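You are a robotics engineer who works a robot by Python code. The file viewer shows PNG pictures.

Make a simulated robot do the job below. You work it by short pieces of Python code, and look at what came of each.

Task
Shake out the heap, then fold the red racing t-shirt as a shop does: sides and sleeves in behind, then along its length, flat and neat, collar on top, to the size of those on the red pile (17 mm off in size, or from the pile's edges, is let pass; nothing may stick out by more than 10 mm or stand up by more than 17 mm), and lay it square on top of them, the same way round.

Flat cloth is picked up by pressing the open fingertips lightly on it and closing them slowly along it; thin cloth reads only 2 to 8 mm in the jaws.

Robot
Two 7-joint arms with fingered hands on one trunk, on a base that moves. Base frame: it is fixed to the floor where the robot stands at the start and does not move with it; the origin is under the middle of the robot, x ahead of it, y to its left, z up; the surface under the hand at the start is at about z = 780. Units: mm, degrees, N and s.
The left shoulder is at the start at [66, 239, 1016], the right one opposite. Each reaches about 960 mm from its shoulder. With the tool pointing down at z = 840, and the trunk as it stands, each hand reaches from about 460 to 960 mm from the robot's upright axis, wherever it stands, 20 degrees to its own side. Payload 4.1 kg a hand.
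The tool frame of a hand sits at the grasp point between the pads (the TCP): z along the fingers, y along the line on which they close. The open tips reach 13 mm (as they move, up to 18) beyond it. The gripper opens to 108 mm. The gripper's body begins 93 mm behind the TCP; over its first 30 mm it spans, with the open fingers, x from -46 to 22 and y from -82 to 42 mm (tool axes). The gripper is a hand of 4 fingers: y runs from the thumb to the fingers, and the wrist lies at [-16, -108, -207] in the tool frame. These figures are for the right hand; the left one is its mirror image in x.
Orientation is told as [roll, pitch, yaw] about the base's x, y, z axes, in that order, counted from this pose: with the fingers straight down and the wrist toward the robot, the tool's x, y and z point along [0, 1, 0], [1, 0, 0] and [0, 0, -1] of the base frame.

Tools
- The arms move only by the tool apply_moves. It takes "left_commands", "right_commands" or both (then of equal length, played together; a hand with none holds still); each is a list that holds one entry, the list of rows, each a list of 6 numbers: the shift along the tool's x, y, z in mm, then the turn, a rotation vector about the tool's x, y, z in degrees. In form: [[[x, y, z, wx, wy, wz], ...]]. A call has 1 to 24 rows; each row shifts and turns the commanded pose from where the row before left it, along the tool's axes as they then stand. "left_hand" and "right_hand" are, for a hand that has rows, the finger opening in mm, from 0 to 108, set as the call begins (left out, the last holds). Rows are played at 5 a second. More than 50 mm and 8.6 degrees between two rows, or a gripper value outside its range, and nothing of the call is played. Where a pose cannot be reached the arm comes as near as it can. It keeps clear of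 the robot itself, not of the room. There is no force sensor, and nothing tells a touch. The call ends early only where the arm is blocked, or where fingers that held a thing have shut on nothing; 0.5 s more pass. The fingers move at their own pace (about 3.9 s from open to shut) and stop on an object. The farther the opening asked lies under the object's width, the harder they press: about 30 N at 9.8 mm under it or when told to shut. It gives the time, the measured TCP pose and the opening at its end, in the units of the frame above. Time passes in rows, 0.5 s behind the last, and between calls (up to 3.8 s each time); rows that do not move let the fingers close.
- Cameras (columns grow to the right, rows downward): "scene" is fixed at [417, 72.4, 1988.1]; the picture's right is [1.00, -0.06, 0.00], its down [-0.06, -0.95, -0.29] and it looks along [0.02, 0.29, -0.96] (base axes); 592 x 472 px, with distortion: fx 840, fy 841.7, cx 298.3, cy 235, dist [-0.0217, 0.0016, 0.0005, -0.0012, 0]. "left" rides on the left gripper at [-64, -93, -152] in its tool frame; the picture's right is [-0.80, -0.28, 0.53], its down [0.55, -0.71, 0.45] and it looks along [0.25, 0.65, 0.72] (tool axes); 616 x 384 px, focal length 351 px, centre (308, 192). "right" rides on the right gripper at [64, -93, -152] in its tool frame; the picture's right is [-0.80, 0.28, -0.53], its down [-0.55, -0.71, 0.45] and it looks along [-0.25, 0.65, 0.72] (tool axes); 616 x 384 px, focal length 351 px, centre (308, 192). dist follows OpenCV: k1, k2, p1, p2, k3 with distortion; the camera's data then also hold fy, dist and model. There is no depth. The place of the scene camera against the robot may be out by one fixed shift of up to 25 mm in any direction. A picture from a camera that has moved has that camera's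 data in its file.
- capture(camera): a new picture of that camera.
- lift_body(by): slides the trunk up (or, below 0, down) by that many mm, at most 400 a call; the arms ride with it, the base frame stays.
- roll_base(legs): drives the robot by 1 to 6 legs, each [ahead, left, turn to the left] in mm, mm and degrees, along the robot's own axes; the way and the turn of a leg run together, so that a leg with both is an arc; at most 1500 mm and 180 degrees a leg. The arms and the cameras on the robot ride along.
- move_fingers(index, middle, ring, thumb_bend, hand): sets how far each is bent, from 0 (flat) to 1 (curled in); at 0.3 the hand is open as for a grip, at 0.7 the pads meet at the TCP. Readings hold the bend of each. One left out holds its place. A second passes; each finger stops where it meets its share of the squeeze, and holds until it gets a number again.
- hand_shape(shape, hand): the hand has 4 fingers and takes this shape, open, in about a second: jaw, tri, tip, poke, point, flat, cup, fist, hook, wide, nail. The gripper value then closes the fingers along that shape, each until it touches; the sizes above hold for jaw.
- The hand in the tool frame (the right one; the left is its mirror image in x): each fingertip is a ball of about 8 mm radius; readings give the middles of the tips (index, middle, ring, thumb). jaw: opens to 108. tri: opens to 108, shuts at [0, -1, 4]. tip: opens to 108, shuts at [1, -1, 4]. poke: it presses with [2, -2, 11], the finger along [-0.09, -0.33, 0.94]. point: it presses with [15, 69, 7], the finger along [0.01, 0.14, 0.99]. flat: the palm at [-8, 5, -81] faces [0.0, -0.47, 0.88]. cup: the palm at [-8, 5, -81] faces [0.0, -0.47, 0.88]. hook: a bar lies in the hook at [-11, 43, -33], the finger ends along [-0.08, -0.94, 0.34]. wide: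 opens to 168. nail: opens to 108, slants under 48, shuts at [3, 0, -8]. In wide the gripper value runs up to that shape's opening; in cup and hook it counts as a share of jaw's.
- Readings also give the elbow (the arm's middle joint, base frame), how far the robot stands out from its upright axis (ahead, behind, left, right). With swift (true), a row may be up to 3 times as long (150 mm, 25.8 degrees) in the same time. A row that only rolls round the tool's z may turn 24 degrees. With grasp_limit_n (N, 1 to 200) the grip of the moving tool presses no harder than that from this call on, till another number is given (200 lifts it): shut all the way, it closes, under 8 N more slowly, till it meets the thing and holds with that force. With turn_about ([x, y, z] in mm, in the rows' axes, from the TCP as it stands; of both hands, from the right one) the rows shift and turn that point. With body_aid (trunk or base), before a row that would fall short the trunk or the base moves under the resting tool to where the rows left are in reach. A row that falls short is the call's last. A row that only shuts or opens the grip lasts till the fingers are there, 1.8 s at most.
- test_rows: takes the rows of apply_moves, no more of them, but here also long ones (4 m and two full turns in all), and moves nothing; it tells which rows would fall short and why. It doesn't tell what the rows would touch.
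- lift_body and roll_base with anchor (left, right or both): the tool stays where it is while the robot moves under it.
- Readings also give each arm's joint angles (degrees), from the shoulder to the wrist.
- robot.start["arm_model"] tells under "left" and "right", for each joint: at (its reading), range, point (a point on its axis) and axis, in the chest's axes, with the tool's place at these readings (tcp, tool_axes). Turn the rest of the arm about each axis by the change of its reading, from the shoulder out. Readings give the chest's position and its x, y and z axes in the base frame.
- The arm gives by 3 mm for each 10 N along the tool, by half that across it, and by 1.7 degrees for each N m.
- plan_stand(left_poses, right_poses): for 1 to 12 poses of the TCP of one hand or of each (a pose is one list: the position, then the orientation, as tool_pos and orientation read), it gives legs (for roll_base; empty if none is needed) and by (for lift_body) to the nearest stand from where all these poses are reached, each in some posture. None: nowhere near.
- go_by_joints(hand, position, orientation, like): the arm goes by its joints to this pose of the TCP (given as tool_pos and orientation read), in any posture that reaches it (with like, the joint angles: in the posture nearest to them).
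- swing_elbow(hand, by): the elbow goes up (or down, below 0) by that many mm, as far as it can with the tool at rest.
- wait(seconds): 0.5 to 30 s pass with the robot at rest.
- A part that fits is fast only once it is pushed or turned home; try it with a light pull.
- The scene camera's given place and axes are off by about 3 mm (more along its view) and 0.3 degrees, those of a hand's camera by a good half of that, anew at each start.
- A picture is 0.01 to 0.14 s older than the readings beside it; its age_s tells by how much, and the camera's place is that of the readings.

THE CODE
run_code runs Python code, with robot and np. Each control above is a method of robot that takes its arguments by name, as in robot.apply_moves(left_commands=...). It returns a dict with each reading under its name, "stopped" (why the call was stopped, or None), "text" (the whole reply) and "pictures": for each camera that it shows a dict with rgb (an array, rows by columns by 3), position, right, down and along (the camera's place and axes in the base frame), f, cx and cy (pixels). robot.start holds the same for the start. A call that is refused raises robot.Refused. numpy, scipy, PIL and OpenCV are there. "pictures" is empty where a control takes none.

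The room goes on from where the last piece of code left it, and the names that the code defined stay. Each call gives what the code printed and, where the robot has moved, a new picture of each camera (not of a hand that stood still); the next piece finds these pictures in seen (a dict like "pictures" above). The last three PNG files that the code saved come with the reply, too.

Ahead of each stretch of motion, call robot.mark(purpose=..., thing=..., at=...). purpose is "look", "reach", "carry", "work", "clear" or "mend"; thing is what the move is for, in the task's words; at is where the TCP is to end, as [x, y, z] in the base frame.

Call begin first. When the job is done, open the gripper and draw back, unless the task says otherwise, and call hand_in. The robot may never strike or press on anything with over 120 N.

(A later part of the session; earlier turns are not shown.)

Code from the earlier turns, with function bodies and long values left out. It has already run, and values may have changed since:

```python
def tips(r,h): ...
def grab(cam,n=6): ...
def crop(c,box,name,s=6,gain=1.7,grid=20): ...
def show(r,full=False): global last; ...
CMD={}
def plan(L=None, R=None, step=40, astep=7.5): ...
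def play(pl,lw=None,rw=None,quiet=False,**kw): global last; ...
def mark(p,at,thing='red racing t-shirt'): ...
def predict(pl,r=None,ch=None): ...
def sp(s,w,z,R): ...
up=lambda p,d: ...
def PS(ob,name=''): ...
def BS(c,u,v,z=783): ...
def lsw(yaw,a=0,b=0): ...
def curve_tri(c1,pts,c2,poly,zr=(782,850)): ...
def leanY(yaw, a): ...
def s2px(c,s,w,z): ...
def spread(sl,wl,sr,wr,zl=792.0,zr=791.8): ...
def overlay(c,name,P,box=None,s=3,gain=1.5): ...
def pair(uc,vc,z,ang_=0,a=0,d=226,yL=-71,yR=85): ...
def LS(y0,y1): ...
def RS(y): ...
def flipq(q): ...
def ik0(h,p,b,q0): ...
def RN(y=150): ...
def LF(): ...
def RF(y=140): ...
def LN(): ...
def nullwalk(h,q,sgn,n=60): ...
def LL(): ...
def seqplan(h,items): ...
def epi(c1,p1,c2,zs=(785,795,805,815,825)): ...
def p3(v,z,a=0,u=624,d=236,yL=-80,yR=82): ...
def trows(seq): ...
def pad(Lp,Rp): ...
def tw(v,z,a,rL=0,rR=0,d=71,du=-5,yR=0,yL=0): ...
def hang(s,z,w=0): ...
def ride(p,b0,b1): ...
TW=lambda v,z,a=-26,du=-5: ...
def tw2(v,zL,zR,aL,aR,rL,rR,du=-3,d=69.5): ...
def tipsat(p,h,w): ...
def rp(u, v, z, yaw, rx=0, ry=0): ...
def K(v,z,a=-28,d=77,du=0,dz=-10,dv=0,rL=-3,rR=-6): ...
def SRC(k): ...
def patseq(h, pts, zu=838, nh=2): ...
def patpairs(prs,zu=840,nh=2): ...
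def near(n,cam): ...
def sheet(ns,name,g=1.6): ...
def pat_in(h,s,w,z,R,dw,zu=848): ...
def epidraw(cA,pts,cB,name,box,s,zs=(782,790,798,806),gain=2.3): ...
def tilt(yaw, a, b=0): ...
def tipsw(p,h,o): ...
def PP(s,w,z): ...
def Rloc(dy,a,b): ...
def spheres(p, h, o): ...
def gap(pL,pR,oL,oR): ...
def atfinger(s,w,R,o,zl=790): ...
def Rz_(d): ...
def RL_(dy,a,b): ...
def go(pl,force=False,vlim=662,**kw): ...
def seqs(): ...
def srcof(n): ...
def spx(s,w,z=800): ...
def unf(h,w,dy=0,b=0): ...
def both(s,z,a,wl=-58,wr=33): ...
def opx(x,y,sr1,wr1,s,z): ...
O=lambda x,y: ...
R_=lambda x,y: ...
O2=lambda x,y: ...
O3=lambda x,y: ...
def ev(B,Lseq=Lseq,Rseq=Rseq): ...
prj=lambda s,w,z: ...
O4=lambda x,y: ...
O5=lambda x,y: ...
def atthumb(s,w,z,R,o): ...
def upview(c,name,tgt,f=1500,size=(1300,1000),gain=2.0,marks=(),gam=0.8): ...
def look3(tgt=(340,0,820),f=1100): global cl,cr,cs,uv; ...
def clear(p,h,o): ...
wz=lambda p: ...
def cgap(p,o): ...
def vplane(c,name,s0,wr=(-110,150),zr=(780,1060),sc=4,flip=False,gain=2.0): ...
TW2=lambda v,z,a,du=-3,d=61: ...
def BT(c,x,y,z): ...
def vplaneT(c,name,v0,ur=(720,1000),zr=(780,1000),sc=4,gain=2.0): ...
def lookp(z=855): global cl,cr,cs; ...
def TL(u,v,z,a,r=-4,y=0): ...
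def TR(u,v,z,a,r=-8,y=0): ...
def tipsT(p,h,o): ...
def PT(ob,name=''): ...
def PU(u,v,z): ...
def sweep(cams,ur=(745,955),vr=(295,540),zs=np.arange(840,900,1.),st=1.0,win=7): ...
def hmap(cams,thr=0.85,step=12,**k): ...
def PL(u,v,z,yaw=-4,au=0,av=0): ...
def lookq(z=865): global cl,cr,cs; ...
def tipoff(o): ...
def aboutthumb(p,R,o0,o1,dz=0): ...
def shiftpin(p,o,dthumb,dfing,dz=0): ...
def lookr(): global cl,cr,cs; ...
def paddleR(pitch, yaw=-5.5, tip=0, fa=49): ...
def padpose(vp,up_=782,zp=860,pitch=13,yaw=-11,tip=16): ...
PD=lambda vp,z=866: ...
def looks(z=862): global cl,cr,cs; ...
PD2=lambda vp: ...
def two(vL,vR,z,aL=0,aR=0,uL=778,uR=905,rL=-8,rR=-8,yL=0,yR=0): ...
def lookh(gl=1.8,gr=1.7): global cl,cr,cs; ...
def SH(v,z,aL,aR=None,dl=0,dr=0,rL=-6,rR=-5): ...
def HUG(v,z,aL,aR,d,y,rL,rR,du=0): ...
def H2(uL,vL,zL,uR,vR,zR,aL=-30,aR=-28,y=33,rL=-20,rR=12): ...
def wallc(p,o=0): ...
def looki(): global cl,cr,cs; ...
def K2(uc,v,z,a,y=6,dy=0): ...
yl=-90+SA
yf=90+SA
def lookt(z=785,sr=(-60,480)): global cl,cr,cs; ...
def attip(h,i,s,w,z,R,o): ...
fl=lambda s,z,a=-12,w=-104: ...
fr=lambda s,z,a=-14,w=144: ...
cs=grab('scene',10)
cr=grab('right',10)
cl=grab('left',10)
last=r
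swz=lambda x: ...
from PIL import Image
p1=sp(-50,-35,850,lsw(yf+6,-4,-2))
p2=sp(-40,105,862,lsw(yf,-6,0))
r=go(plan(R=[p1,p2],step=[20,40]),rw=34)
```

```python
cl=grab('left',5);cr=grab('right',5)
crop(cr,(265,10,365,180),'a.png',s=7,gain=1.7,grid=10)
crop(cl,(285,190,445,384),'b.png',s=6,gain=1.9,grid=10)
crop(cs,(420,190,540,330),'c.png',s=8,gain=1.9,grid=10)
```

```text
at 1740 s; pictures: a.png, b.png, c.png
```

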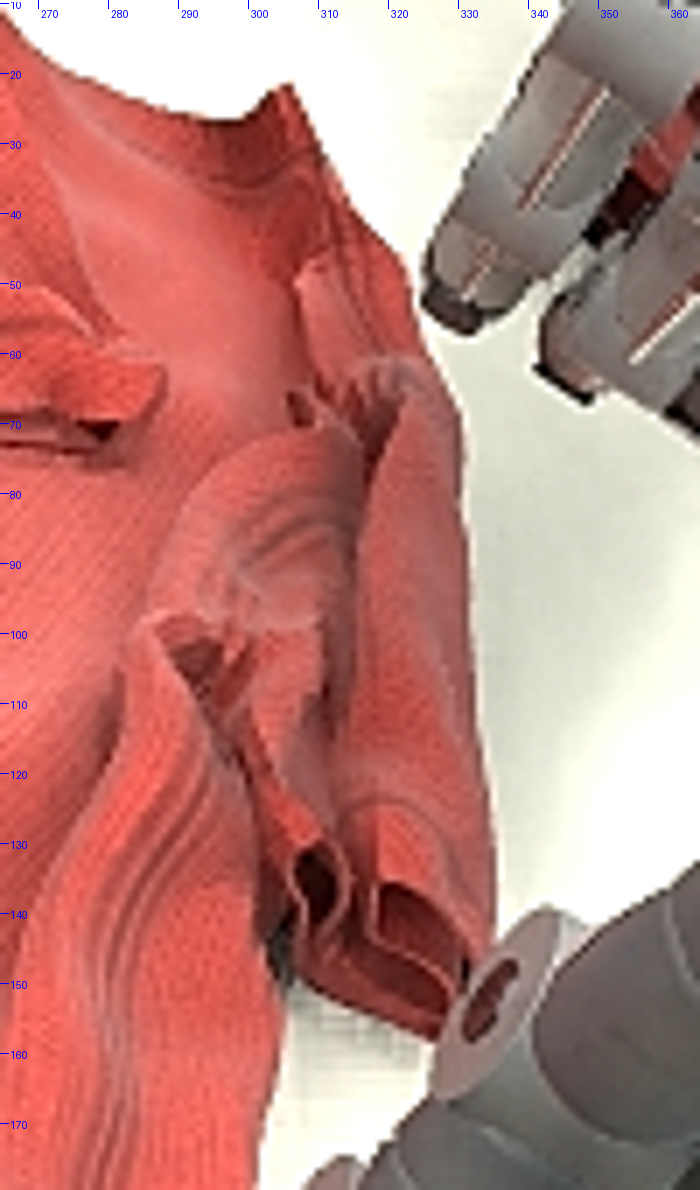

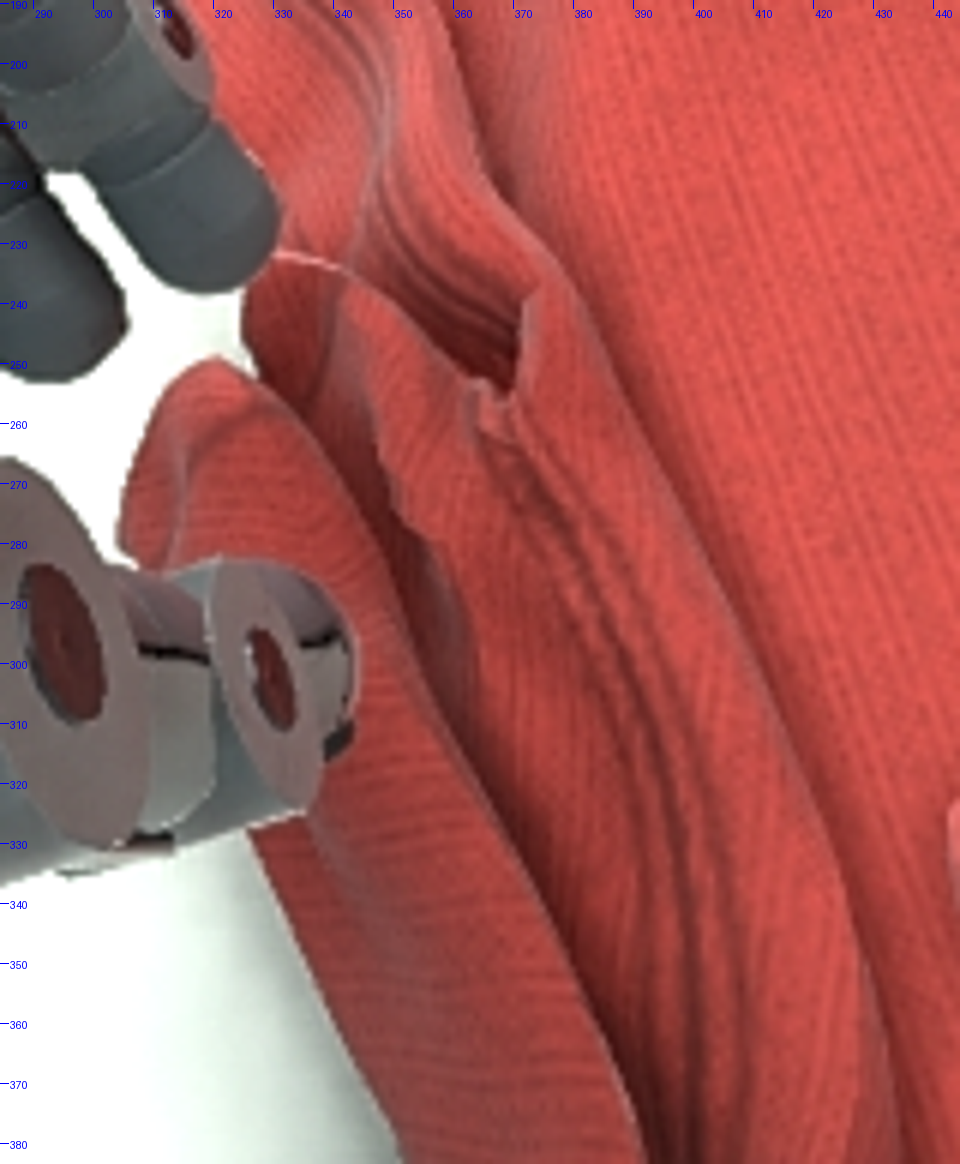

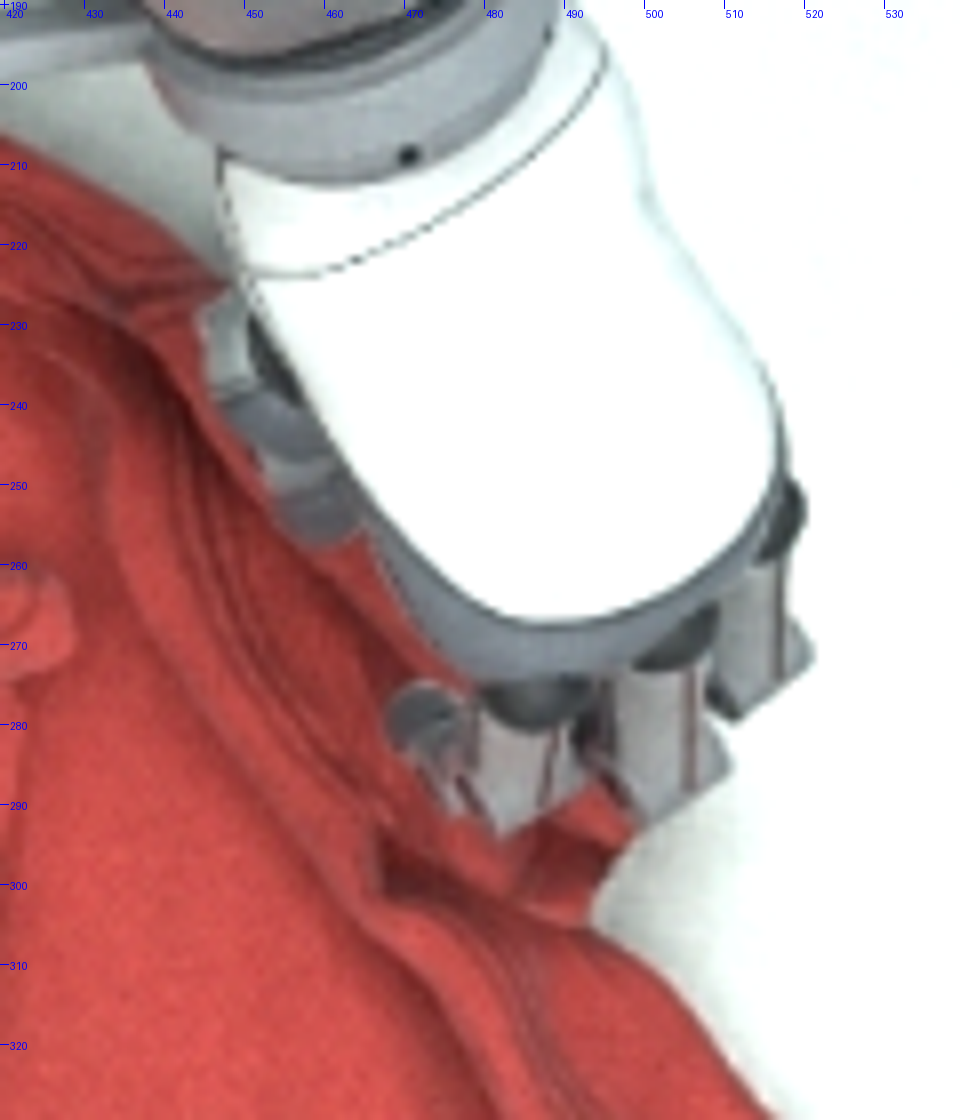

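```python
PS([(cr,318.5,136),(cl,320,249.5)],'tip top')
PS([(cr,318,143),(cl,326,253)],'tip low')
PS([(cr,331,147),(cl,304.5,279)],'outer top')
PS([(cr,309,130),(cl,330,232)],'inner loop top')
PS([(cr,305,149),(cl,324.5,245)],'inner loop low')
PS([(cr,287,98),(cl,372,241),(cs,467,297)],'armpit')
print(BS(cr,327,158,781),BS(cr,305,149,781))
print('hem corner',BS(cr,266,330,785),BS(cr,272,320,785),BS(cl,282,117,785))
for z in (785,795,805,815): print(z,'shoulder',BS(cr,320,61,z),BS(cs,440,228,z))
import re
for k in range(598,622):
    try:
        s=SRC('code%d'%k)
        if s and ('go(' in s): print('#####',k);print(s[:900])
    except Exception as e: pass
```

```text
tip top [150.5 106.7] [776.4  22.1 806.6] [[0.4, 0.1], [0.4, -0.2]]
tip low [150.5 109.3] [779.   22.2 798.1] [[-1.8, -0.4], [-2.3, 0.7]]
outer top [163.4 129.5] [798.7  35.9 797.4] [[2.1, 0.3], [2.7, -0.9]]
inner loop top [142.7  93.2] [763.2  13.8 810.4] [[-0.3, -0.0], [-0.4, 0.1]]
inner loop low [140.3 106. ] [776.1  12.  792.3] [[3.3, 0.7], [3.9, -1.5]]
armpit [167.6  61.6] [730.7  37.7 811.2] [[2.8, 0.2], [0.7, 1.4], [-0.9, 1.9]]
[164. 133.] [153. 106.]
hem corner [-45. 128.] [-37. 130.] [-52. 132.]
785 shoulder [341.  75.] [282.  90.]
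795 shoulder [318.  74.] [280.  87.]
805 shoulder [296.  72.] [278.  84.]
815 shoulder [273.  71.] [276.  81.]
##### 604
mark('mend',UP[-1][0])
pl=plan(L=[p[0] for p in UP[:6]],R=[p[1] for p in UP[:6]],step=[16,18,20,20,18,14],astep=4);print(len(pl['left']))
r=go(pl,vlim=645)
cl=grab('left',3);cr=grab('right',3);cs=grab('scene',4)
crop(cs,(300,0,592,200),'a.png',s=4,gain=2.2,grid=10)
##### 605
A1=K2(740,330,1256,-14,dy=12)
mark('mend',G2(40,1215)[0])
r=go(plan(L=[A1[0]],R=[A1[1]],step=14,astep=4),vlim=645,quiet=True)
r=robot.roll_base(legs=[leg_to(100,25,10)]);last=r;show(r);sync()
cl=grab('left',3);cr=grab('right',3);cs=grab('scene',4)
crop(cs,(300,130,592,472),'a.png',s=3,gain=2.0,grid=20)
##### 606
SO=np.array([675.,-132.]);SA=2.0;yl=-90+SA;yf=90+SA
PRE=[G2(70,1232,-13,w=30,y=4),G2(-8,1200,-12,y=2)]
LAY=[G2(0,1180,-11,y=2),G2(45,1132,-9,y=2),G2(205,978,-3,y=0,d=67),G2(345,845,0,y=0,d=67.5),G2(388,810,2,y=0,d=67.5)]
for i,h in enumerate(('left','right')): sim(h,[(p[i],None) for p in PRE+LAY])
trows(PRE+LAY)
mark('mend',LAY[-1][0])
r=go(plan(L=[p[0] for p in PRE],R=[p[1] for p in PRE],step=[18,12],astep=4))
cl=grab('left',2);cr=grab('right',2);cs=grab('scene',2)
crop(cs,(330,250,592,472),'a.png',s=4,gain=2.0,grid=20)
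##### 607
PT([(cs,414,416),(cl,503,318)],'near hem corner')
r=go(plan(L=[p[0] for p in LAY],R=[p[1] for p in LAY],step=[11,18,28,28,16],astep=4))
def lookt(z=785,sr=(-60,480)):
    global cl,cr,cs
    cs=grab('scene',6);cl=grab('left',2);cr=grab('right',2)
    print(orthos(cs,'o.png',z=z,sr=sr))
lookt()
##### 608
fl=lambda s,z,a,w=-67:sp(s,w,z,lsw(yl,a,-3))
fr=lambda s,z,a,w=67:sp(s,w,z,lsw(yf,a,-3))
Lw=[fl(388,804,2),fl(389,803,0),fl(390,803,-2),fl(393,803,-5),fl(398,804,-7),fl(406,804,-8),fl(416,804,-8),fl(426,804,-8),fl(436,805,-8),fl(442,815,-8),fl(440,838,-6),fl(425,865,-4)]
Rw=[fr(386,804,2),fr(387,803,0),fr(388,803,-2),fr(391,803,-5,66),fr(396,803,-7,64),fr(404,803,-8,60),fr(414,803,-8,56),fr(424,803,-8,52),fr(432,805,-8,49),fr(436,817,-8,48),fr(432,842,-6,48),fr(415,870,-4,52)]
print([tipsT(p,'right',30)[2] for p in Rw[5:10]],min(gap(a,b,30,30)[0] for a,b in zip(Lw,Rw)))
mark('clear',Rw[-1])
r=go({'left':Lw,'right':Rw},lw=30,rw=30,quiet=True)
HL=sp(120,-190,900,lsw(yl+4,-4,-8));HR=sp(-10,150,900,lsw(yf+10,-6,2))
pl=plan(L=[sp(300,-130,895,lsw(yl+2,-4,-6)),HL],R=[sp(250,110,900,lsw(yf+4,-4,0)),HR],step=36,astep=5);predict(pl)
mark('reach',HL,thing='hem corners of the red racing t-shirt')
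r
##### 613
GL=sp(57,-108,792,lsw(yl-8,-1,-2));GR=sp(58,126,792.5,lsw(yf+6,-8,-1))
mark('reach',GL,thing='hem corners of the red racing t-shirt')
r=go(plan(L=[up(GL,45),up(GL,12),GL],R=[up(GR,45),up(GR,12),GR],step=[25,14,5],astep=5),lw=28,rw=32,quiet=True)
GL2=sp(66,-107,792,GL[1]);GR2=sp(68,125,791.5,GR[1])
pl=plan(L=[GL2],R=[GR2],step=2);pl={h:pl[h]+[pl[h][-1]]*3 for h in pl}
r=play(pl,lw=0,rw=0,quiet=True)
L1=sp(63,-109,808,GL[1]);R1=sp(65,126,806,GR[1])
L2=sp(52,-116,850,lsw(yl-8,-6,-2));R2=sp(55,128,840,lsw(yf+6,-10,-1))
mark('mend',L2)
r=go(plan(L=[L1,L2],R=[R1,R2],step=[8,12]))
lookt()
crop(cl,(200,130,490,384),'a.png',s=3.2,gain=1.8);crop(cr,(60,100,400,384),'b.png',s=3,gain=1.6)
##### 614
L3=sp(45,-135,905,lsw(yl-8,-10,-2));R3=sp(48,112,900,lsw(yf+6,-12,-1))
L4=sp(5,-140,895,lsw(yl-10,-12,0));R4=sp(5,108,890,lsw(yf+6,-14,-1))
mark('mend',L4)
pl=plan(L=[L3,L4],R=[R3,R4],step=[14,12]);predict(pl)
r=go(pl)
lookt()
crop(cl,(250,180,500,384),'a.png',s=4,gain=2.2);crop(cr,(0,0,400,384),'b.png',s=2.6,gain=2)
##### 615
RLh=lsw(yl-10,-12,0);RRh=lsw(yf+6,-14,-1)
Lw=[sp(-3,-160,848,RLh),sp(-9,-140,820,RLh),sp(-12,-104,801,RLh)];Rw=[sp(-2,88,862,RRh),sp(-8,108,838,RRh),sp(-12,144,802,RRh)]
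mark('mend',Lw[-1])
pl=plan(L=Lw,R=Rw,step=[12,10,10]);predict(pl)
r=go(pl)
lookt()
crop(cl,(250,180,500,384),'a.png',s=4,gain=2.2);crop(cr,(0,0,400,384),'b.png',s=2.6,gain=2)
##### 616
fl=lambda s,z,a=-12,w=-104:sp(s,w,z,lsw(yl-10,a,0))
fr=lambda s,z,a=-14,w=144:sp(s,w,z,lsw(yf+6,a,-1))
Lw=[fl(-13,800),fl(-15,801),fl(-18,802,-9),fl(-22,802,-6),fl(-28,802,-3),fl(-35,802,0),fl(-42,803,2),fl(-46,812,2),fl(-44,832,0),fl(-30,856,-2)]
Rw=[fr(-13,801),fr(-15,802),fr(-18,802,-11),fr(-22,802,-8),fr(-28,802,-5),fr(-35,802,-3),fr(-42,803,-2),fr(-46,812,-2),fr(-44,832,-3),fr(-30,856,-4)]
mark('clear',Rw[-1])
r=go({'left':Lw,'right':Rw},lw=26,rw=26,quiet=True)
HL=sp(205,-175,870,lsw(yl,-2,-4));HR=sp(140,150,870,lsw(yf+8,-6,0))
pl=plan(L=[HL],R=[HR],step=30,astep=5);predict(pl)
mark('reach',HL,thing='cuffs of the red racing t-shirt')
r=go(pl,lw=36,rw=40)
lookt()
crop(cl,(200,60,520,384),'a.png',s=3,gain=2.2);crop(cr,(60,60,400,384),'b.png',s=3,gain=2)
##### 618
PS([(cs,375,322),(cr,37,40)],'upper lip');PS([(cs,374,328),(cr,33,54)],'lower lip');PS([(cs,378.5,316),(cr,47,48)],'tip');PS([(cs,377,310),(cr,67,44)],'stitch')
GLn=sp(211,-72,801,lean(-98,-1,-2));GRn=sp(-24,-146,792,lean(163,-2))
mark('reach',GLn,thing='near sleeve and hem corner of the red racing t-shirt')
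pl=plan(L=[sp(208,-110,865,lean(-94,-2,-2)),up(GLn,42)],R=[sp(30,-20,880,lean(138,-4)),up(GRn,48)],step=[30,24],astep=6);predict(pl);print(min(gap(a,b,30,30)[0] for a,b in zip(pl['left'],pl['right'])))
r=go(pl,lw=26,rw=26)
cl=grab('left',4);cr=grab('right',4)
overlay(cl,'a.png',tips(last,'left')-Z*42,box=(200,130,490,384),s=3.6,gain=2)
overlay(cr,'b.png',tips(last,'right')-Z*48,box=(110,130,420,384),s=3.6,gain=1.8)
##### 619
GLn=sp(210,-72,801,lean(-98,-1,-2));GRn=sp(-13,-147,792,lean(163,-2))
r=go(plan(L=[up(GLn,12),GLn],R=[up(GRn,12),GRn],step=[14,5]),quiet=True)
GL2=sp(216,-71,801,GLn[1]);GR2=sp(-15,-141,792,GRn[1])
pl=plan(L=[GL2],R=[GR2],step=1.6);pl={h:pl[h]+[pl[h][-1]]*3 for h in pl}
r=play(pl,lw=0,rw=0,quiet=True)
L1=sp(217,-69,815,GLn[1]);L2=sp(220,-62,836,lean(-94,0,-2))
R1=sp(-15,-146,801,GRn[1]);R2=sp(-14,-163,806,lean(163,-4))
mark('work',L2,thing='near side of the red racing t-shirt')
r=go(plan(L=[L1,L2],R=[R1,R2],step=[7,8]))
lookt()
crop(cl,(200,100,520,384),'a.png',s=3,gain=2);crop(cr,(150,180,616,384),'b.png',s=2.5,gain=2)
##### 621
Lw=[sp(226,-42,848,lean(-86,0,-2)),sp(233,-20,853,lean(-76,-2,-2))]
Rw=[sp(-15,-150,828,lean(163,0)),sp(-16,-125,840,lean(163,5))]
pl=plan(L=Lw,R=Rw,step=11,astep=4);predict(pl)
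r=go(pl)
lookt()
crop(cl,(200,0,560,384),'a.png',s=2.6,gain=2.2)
at 1740 s; pictures: none, as the robot has not moved
```

```python
GLf=sp(157,118,802,lsw(yl+14,-1,-2));GRf=sp(-40,119,792,lsw(yf+2,-8,-1))
print(tipsw(GLf,'left',26),tipsw(GRf,'right',28))
mark('reach',GLf,thing='far sleeve and hem corner of the red racing t-shirt')
pl=plan(L=[up(GLf,40),up(GLf,12),GLf],R=[up(GRf,40),up(GRf,12),GRf],step=[24,14,5],astep=5);predict(pl)
trows([(sp(245,-37,815,lsw(yl-25,-3,-2)),sp(-34,37,810,lsw(yf,-6,0)))])
r=go(pl,lw=26,rw=28,vlim=645,quiet=True)
GL2=sp(161,117,802,GLf[1]);GR2=sp(-33,119,791.5,GRf[1])
pl=plan(L=[GL2],R=[GR2],step=1.8);pl={h:pl[h]+[pl[h][-1]]*3 for h in pl}
r=play(pl,lw=0,rw=0,quiet=True)
L1=sp(162,115,816,GLf[1]);L2=sp(168,106,838,lsw(yl+10,-1,-2))
R1=sp(-35,118,802,GRf[1]);R2=sp(-36,113,816,lsw(yf+2,-8,-4))
mark('work',L2,thing='far side of the red racing t-shirt')
r=go(plan(L=[L1,L2],R=[R1,R2],step=[7,8]))
lookt()
crop(cl,(200,100,520,384),'a.png',s=3,gain=2);crop(cr,(100,0,420,384),'b.png',s=2.8,gain=1.8)
```

```text
[[135.0, 114.0, 797.5], [139.0, 133.0, 798.2], [143.0, 150.0, 802.9], [178.0, 114.0, 799.5]] [[-18.0, 109.0, 790.8], [-17.0, 128.0, 791.3], [-17.0, 146.0, 795.7], [-62.0, 121.0, 786.2]]
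left q [  83.   19. -105.   53.  -37.   35.  115.] elbow [ 527.  333. 1131.] vmax 394.0 zmin 1131.0 err 0.0
right q [ 59.  61. -86.  63. -30.  56.  77.] elbow [ 530. -427. 1103.] vmax -427.0 zmin 1103.0 err 0.0
every row is in reach
left fingertips at the last pose, as now bent (base frame): [[534.0, 320.0, 808.0], [553.0, 319.0, 809.0], [571.0, 318.0, 813.0], [545.0, 362.0, 812.0]]
right fingertips at the last pose, as now bent (base frame): [[704.0, 137.0, 809.0], [722.0, 139.0, 808.0], [738.0, 147.0, 813.0], [732.0, 97.0, 806.0]]
t=1747.3 stopped=None
 left: uvz=[776.9  39.8 836.8] rpy_t=[  2.2   0.9 -77.6] w=0.0 q=[86.5, 23.3, -104.7, 58.3, -37.4, 37.3, 115.1] el=[ 522.  354. 1162.]
 right: uvz=[ 789.5 -165.1  815.2] rpy_t=[-4.4 -8.  94.5] w=0.0 q=[58.7, 65.5, -83.9, 70.3, -32.3, 51.7, 78.5] el=[ 515. -443. 1122.]
 base uv=[96. 27.] hd=9.8 chest z=1168.9
 err {'left': [1.8, 0.2, -1.2], 'right': [0.3, -1.0, -0.8]}
{10: (-93, 118), 40: (-86, 118), 70: (-82, 114), 100: (-88, 110), 130: (-92, 105), 160: (-93, 106), 190: (-93, 113), 220: (-92, 122), 250: (-92, 117), 280: (-90, 108), 310: (-86, 93), 340: (-75, 66)}
at 1747 s; pictures: scene, right, left, o.png, a.png, b.png
```

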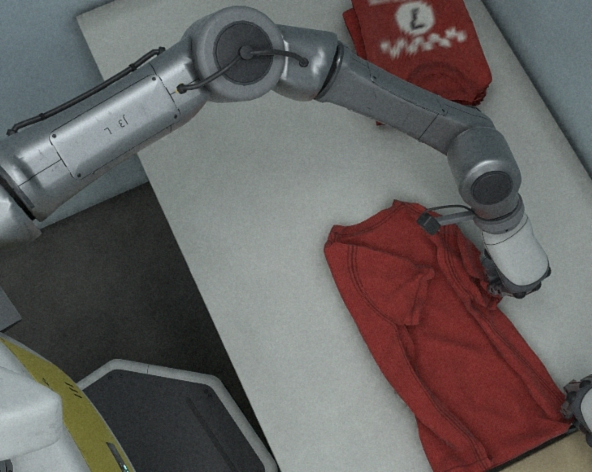

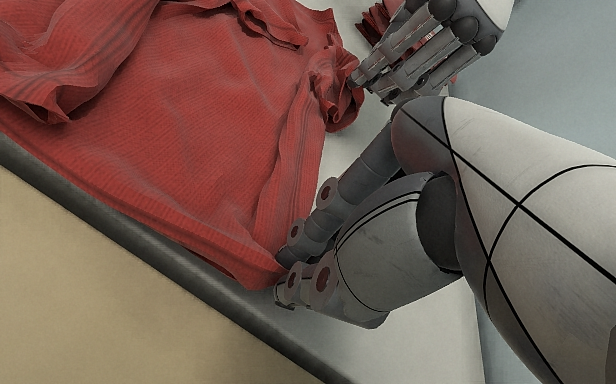

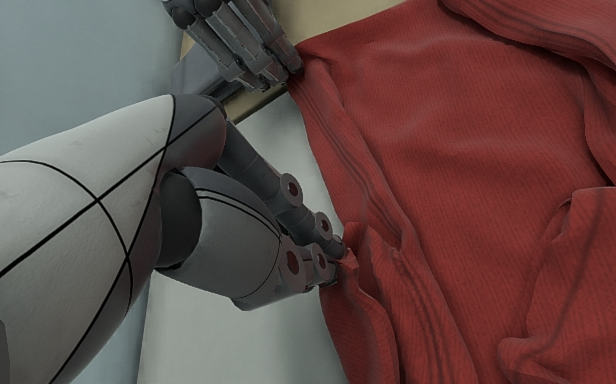

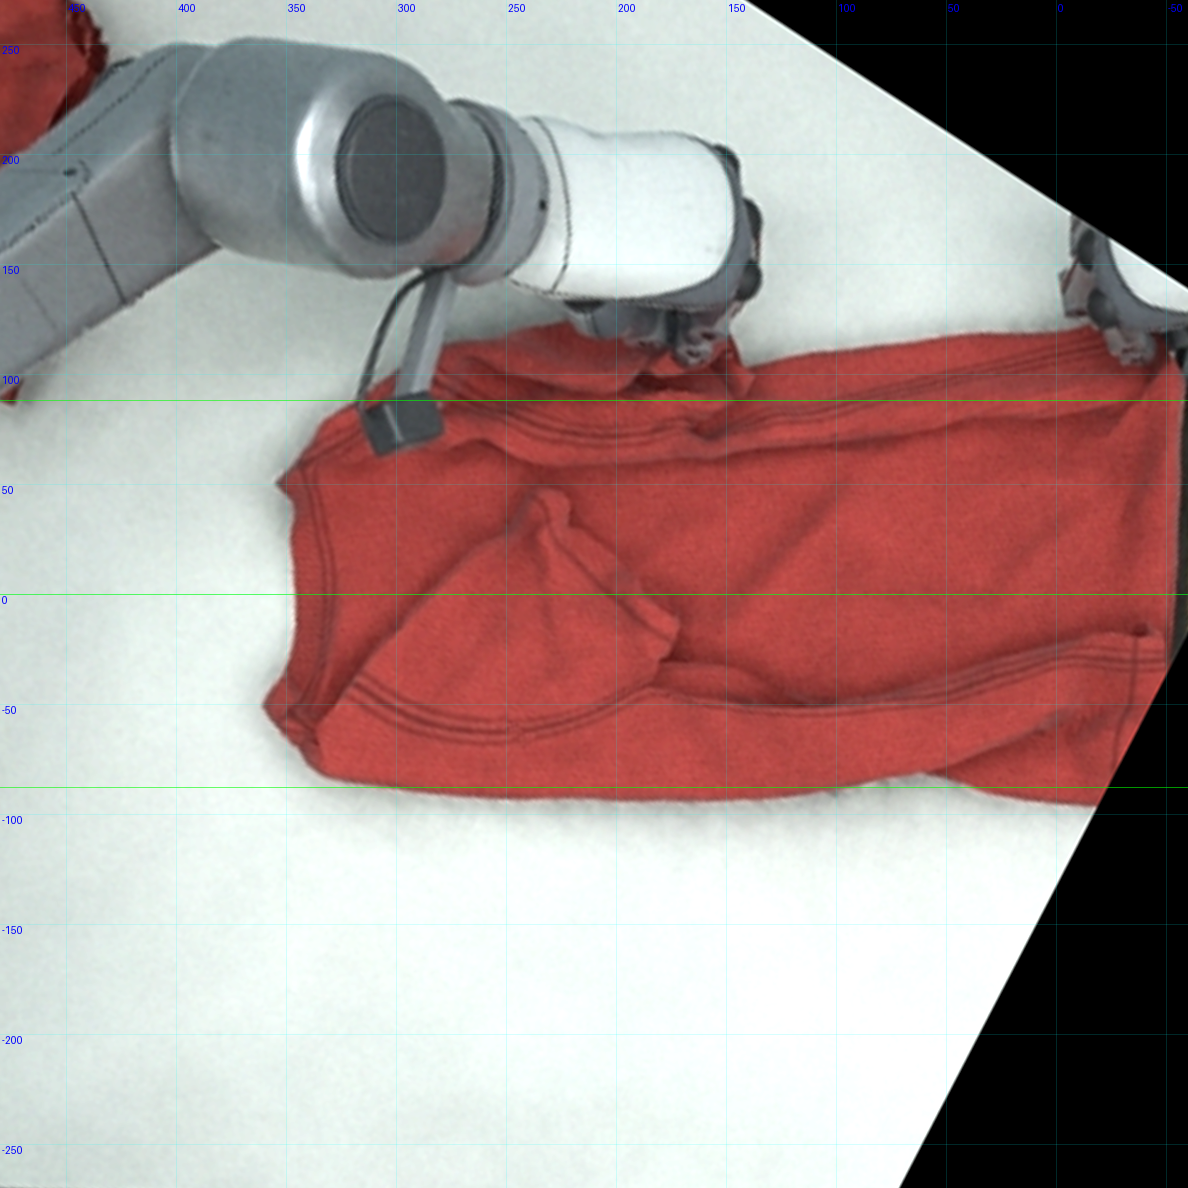

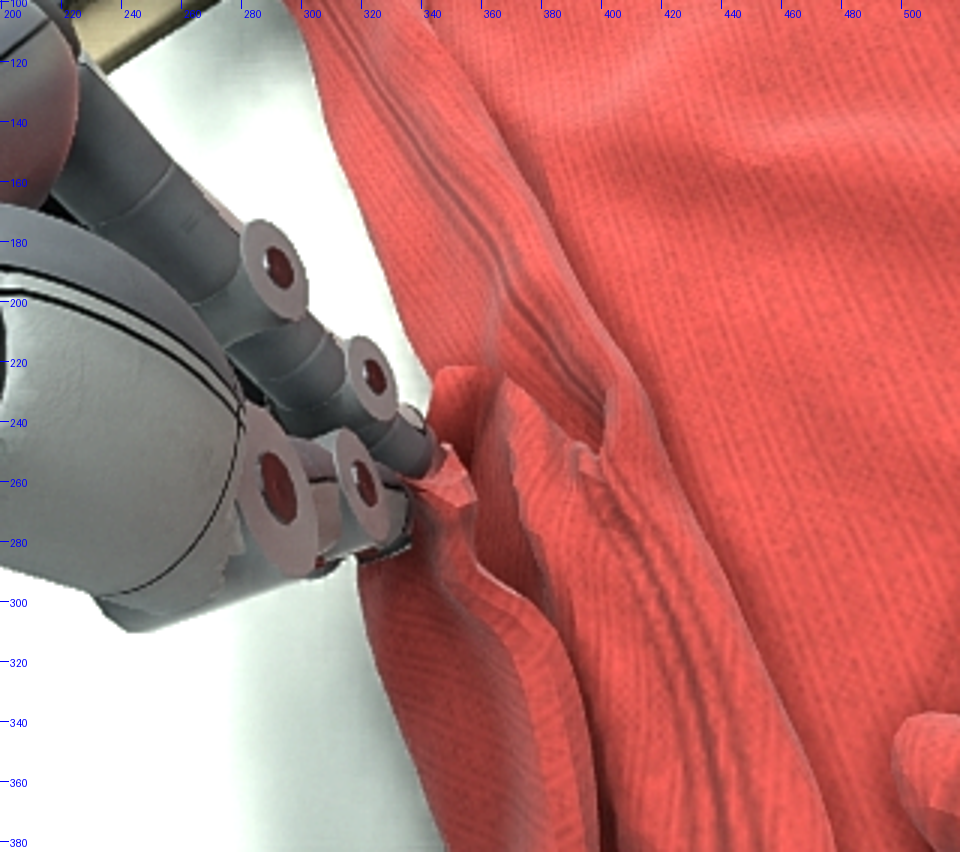

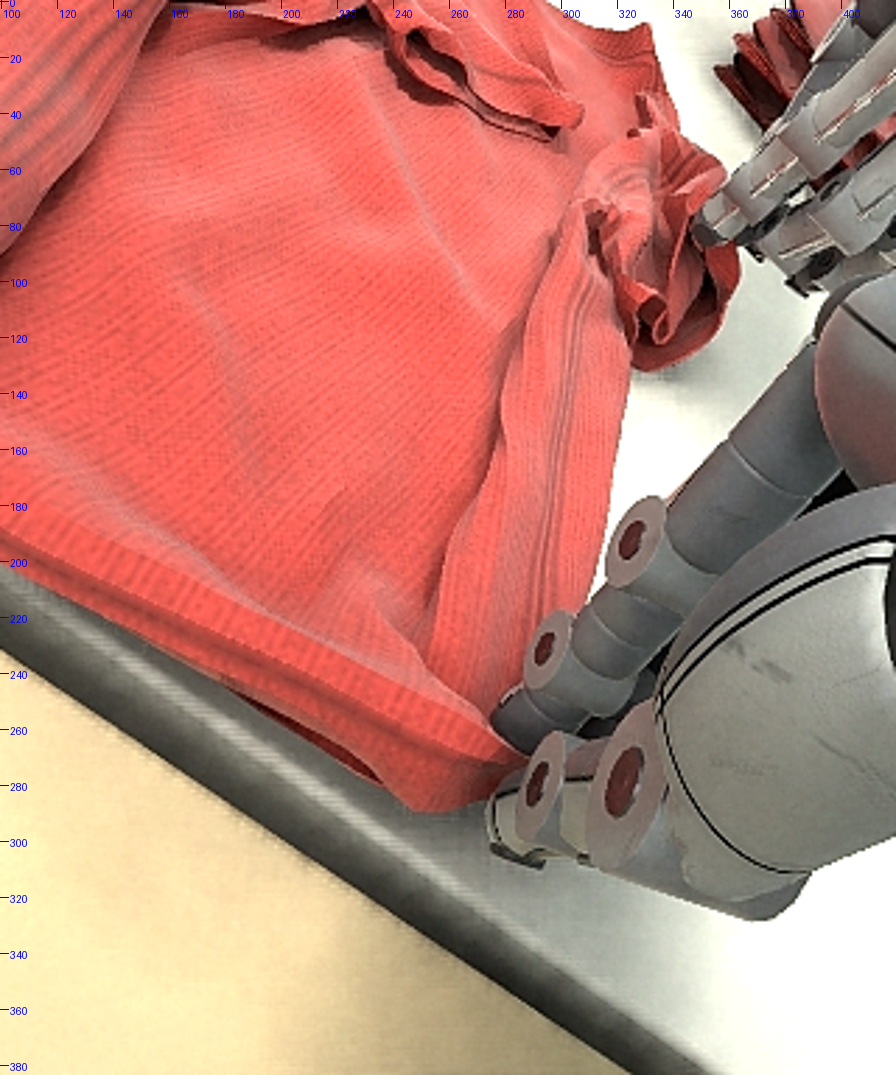

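```python
Lw=[sp(205,110,872,lsw(yl+4,-1,-2)),sp(245,104,898,lsw(yl-2,-2,-2)),sp(256,88,910,lsw(yl-6,-2,-2))]
Rw=[sp(-36,108,823,lsw(yf+2,-8,-4)),sp(-36,98,829,lsw(yf+2,-8,-5)),sp(-36,86,832,lsw(yf+2,-8,-6))]
pl=plan(L=Lw,R=Rw,step=12,astep=4);predict(pl)
r=go(pl,vlim=645)
lookt()
crop(cl,(200,100,560,384),'a.png',s=3,gain=2);crop(cr,(100,0,420,384),'b.png',s=2.8,gain=1.8)
```

```text
left q [  89.   35. -100.   63.  -36.   55.   99.] elbow [ 506.  414. 1201.] vmax 414.0 zmin 1162.0 err 0.0
right q [ 58.  70. -83.  80. -35.  47.  81.] elbow [ 500. -469. 1137.] vmax -445.0 zmin 1121.0 err 0.0
t=1750.2 stopped=None
 left: uvz=[755.2 127.1 908.9] rpy_t=[  1.7   2.4 -93.8] w=0.0 q=[88.9, 34.4, -100.2, 63.0, -36.6, 54.9, 99.3] el=[ 503.  416. 1202.]
 right: uvz=[ 762.7 -166.4  831.4] rpy_t=[-6.5 -7.6 94.5] w=0.0 q=[57.9, 70.9, -83.0, 80.1, -34.6, 46.5, 80.6] el=[ 495. -468. 1140.]
 base uv=[96. 27.] hd=9.8 chest z=1169.0
 err {'left': [1.2, 0.1, -1.1], 'right': [0.5, -1.5, -0.6]}
{10: (-93, 103), 40: (-86, 104), 70: (-82, 102), 100: (-88, 100), 130: (-92, 98), 160: (-93, 94), 190: (-93, 115), 220: (-92, 119), 250: (-92, 118), 280: (-90, 110), 310: (-86, 103), 340: (-75, 72)}
at 1751 s; pictures: scene, right, left, o.png, a.png, b.png
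```

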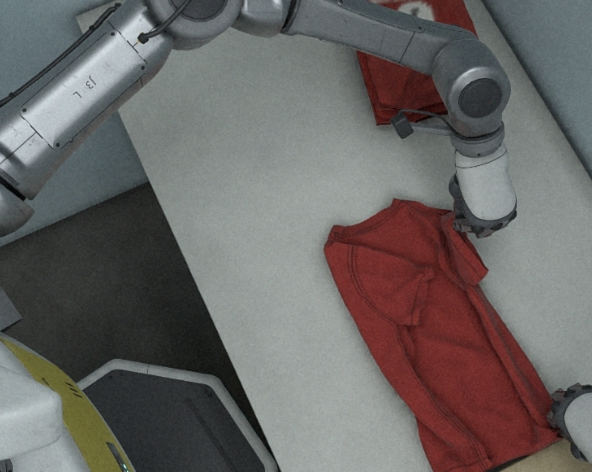

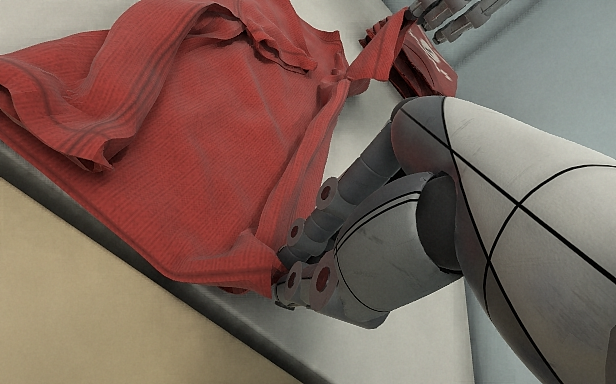

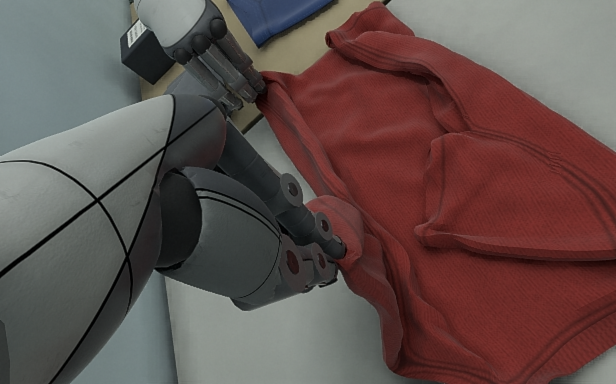

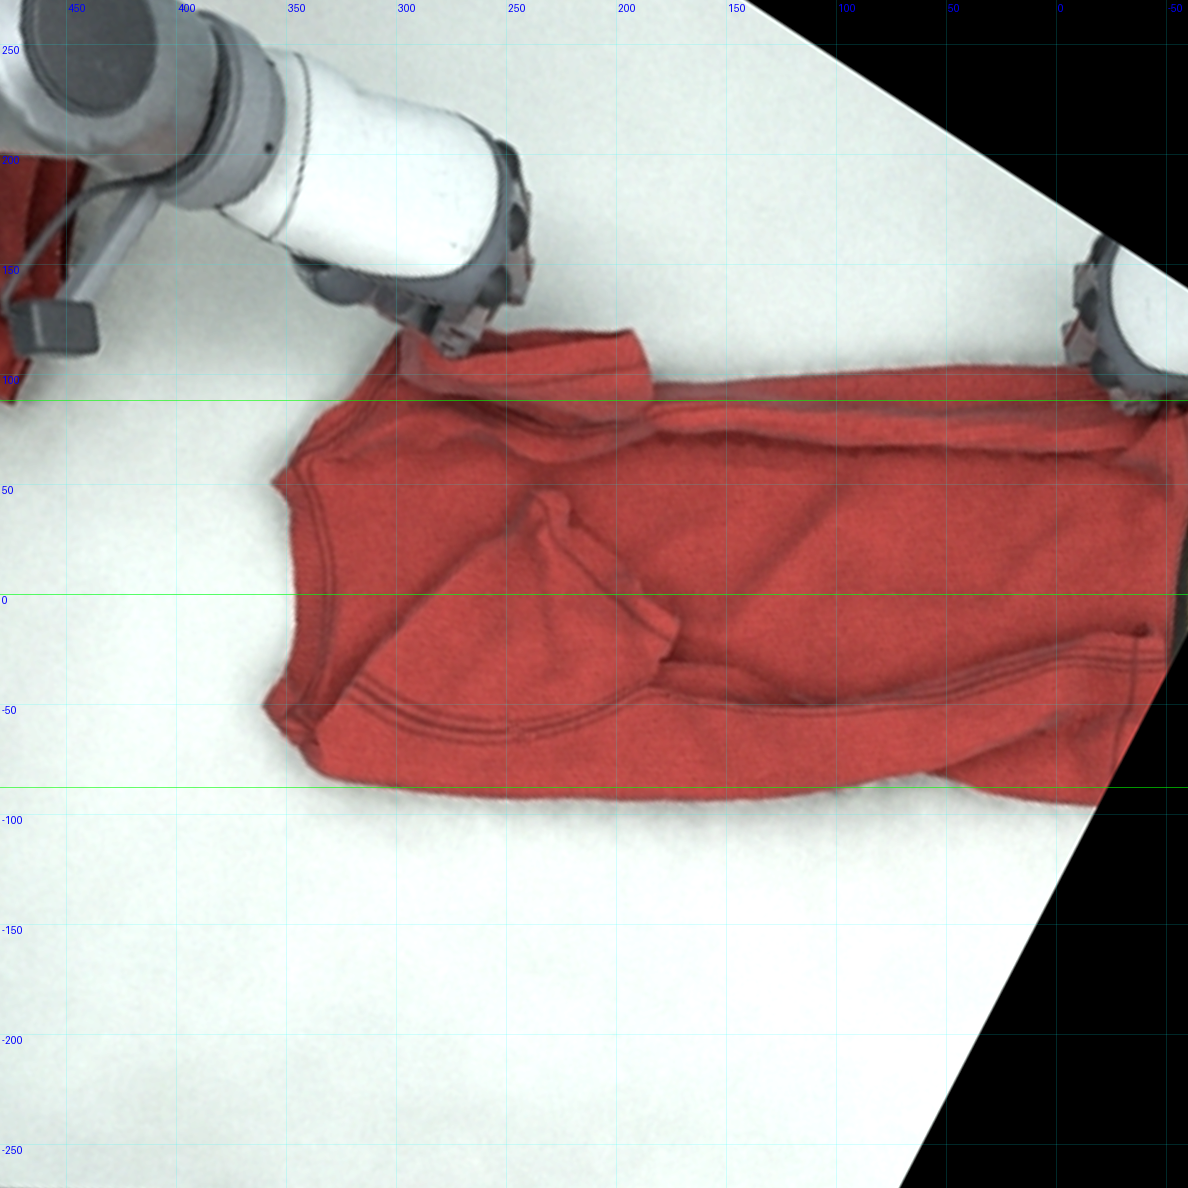

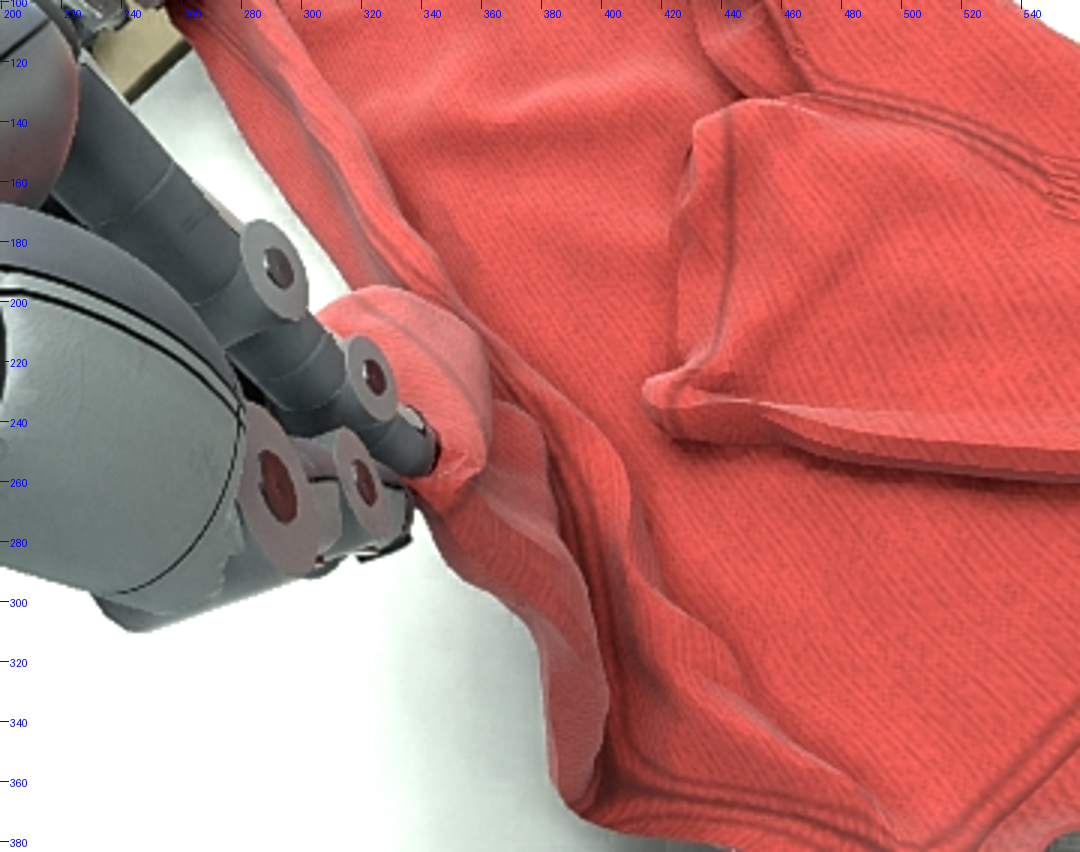

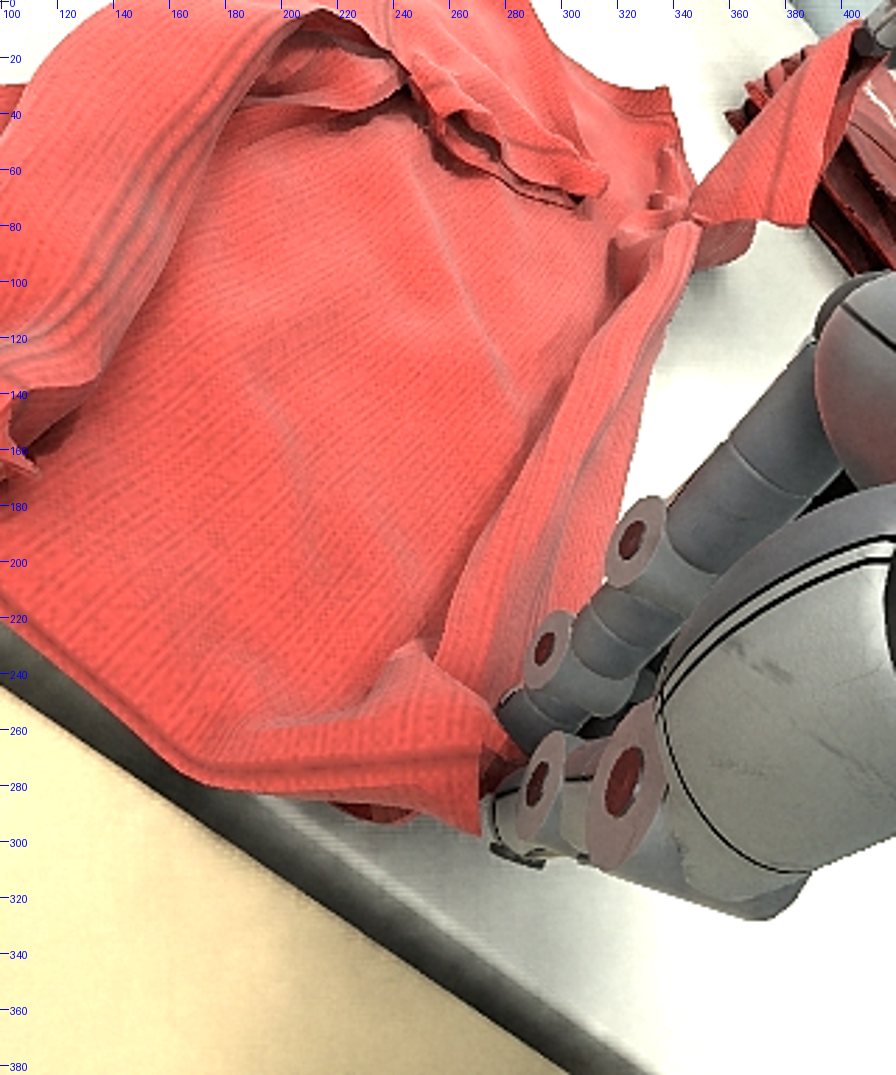

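```python
cl=grab('left',4);cr=grab('right',4)
crop(cl,(230,40,380,180),'a.png',s=7,gain=2,grid=10);crop(cr,(140,190,320,330),'b.png',s=6,gain=1.8,grid=10);crop(cs,(490,370,592,472),'c.png',s=9,gain=2.2,grid=10)
PS([(cl,392,369),(cs,446,211)],'shoulder')
PS([(cr,348,78),(cs,476,288)],'armpit')
print(BS(cr,175,280,783),BS(cr,235,291,782))
```

```text
shoulder [297.  108.2] [772.7 168.6 807.2] [[4.6, -2.7], [2.1, -1.2]]
armpit [171.7  70.7] [739.6  42.1 840.7] [[2.5, 1.6], [-1.8, 0.9]]
[-58.  43.] [-43.  76.]
at 1751 s; pictures: a.png, b.png, c.png
```

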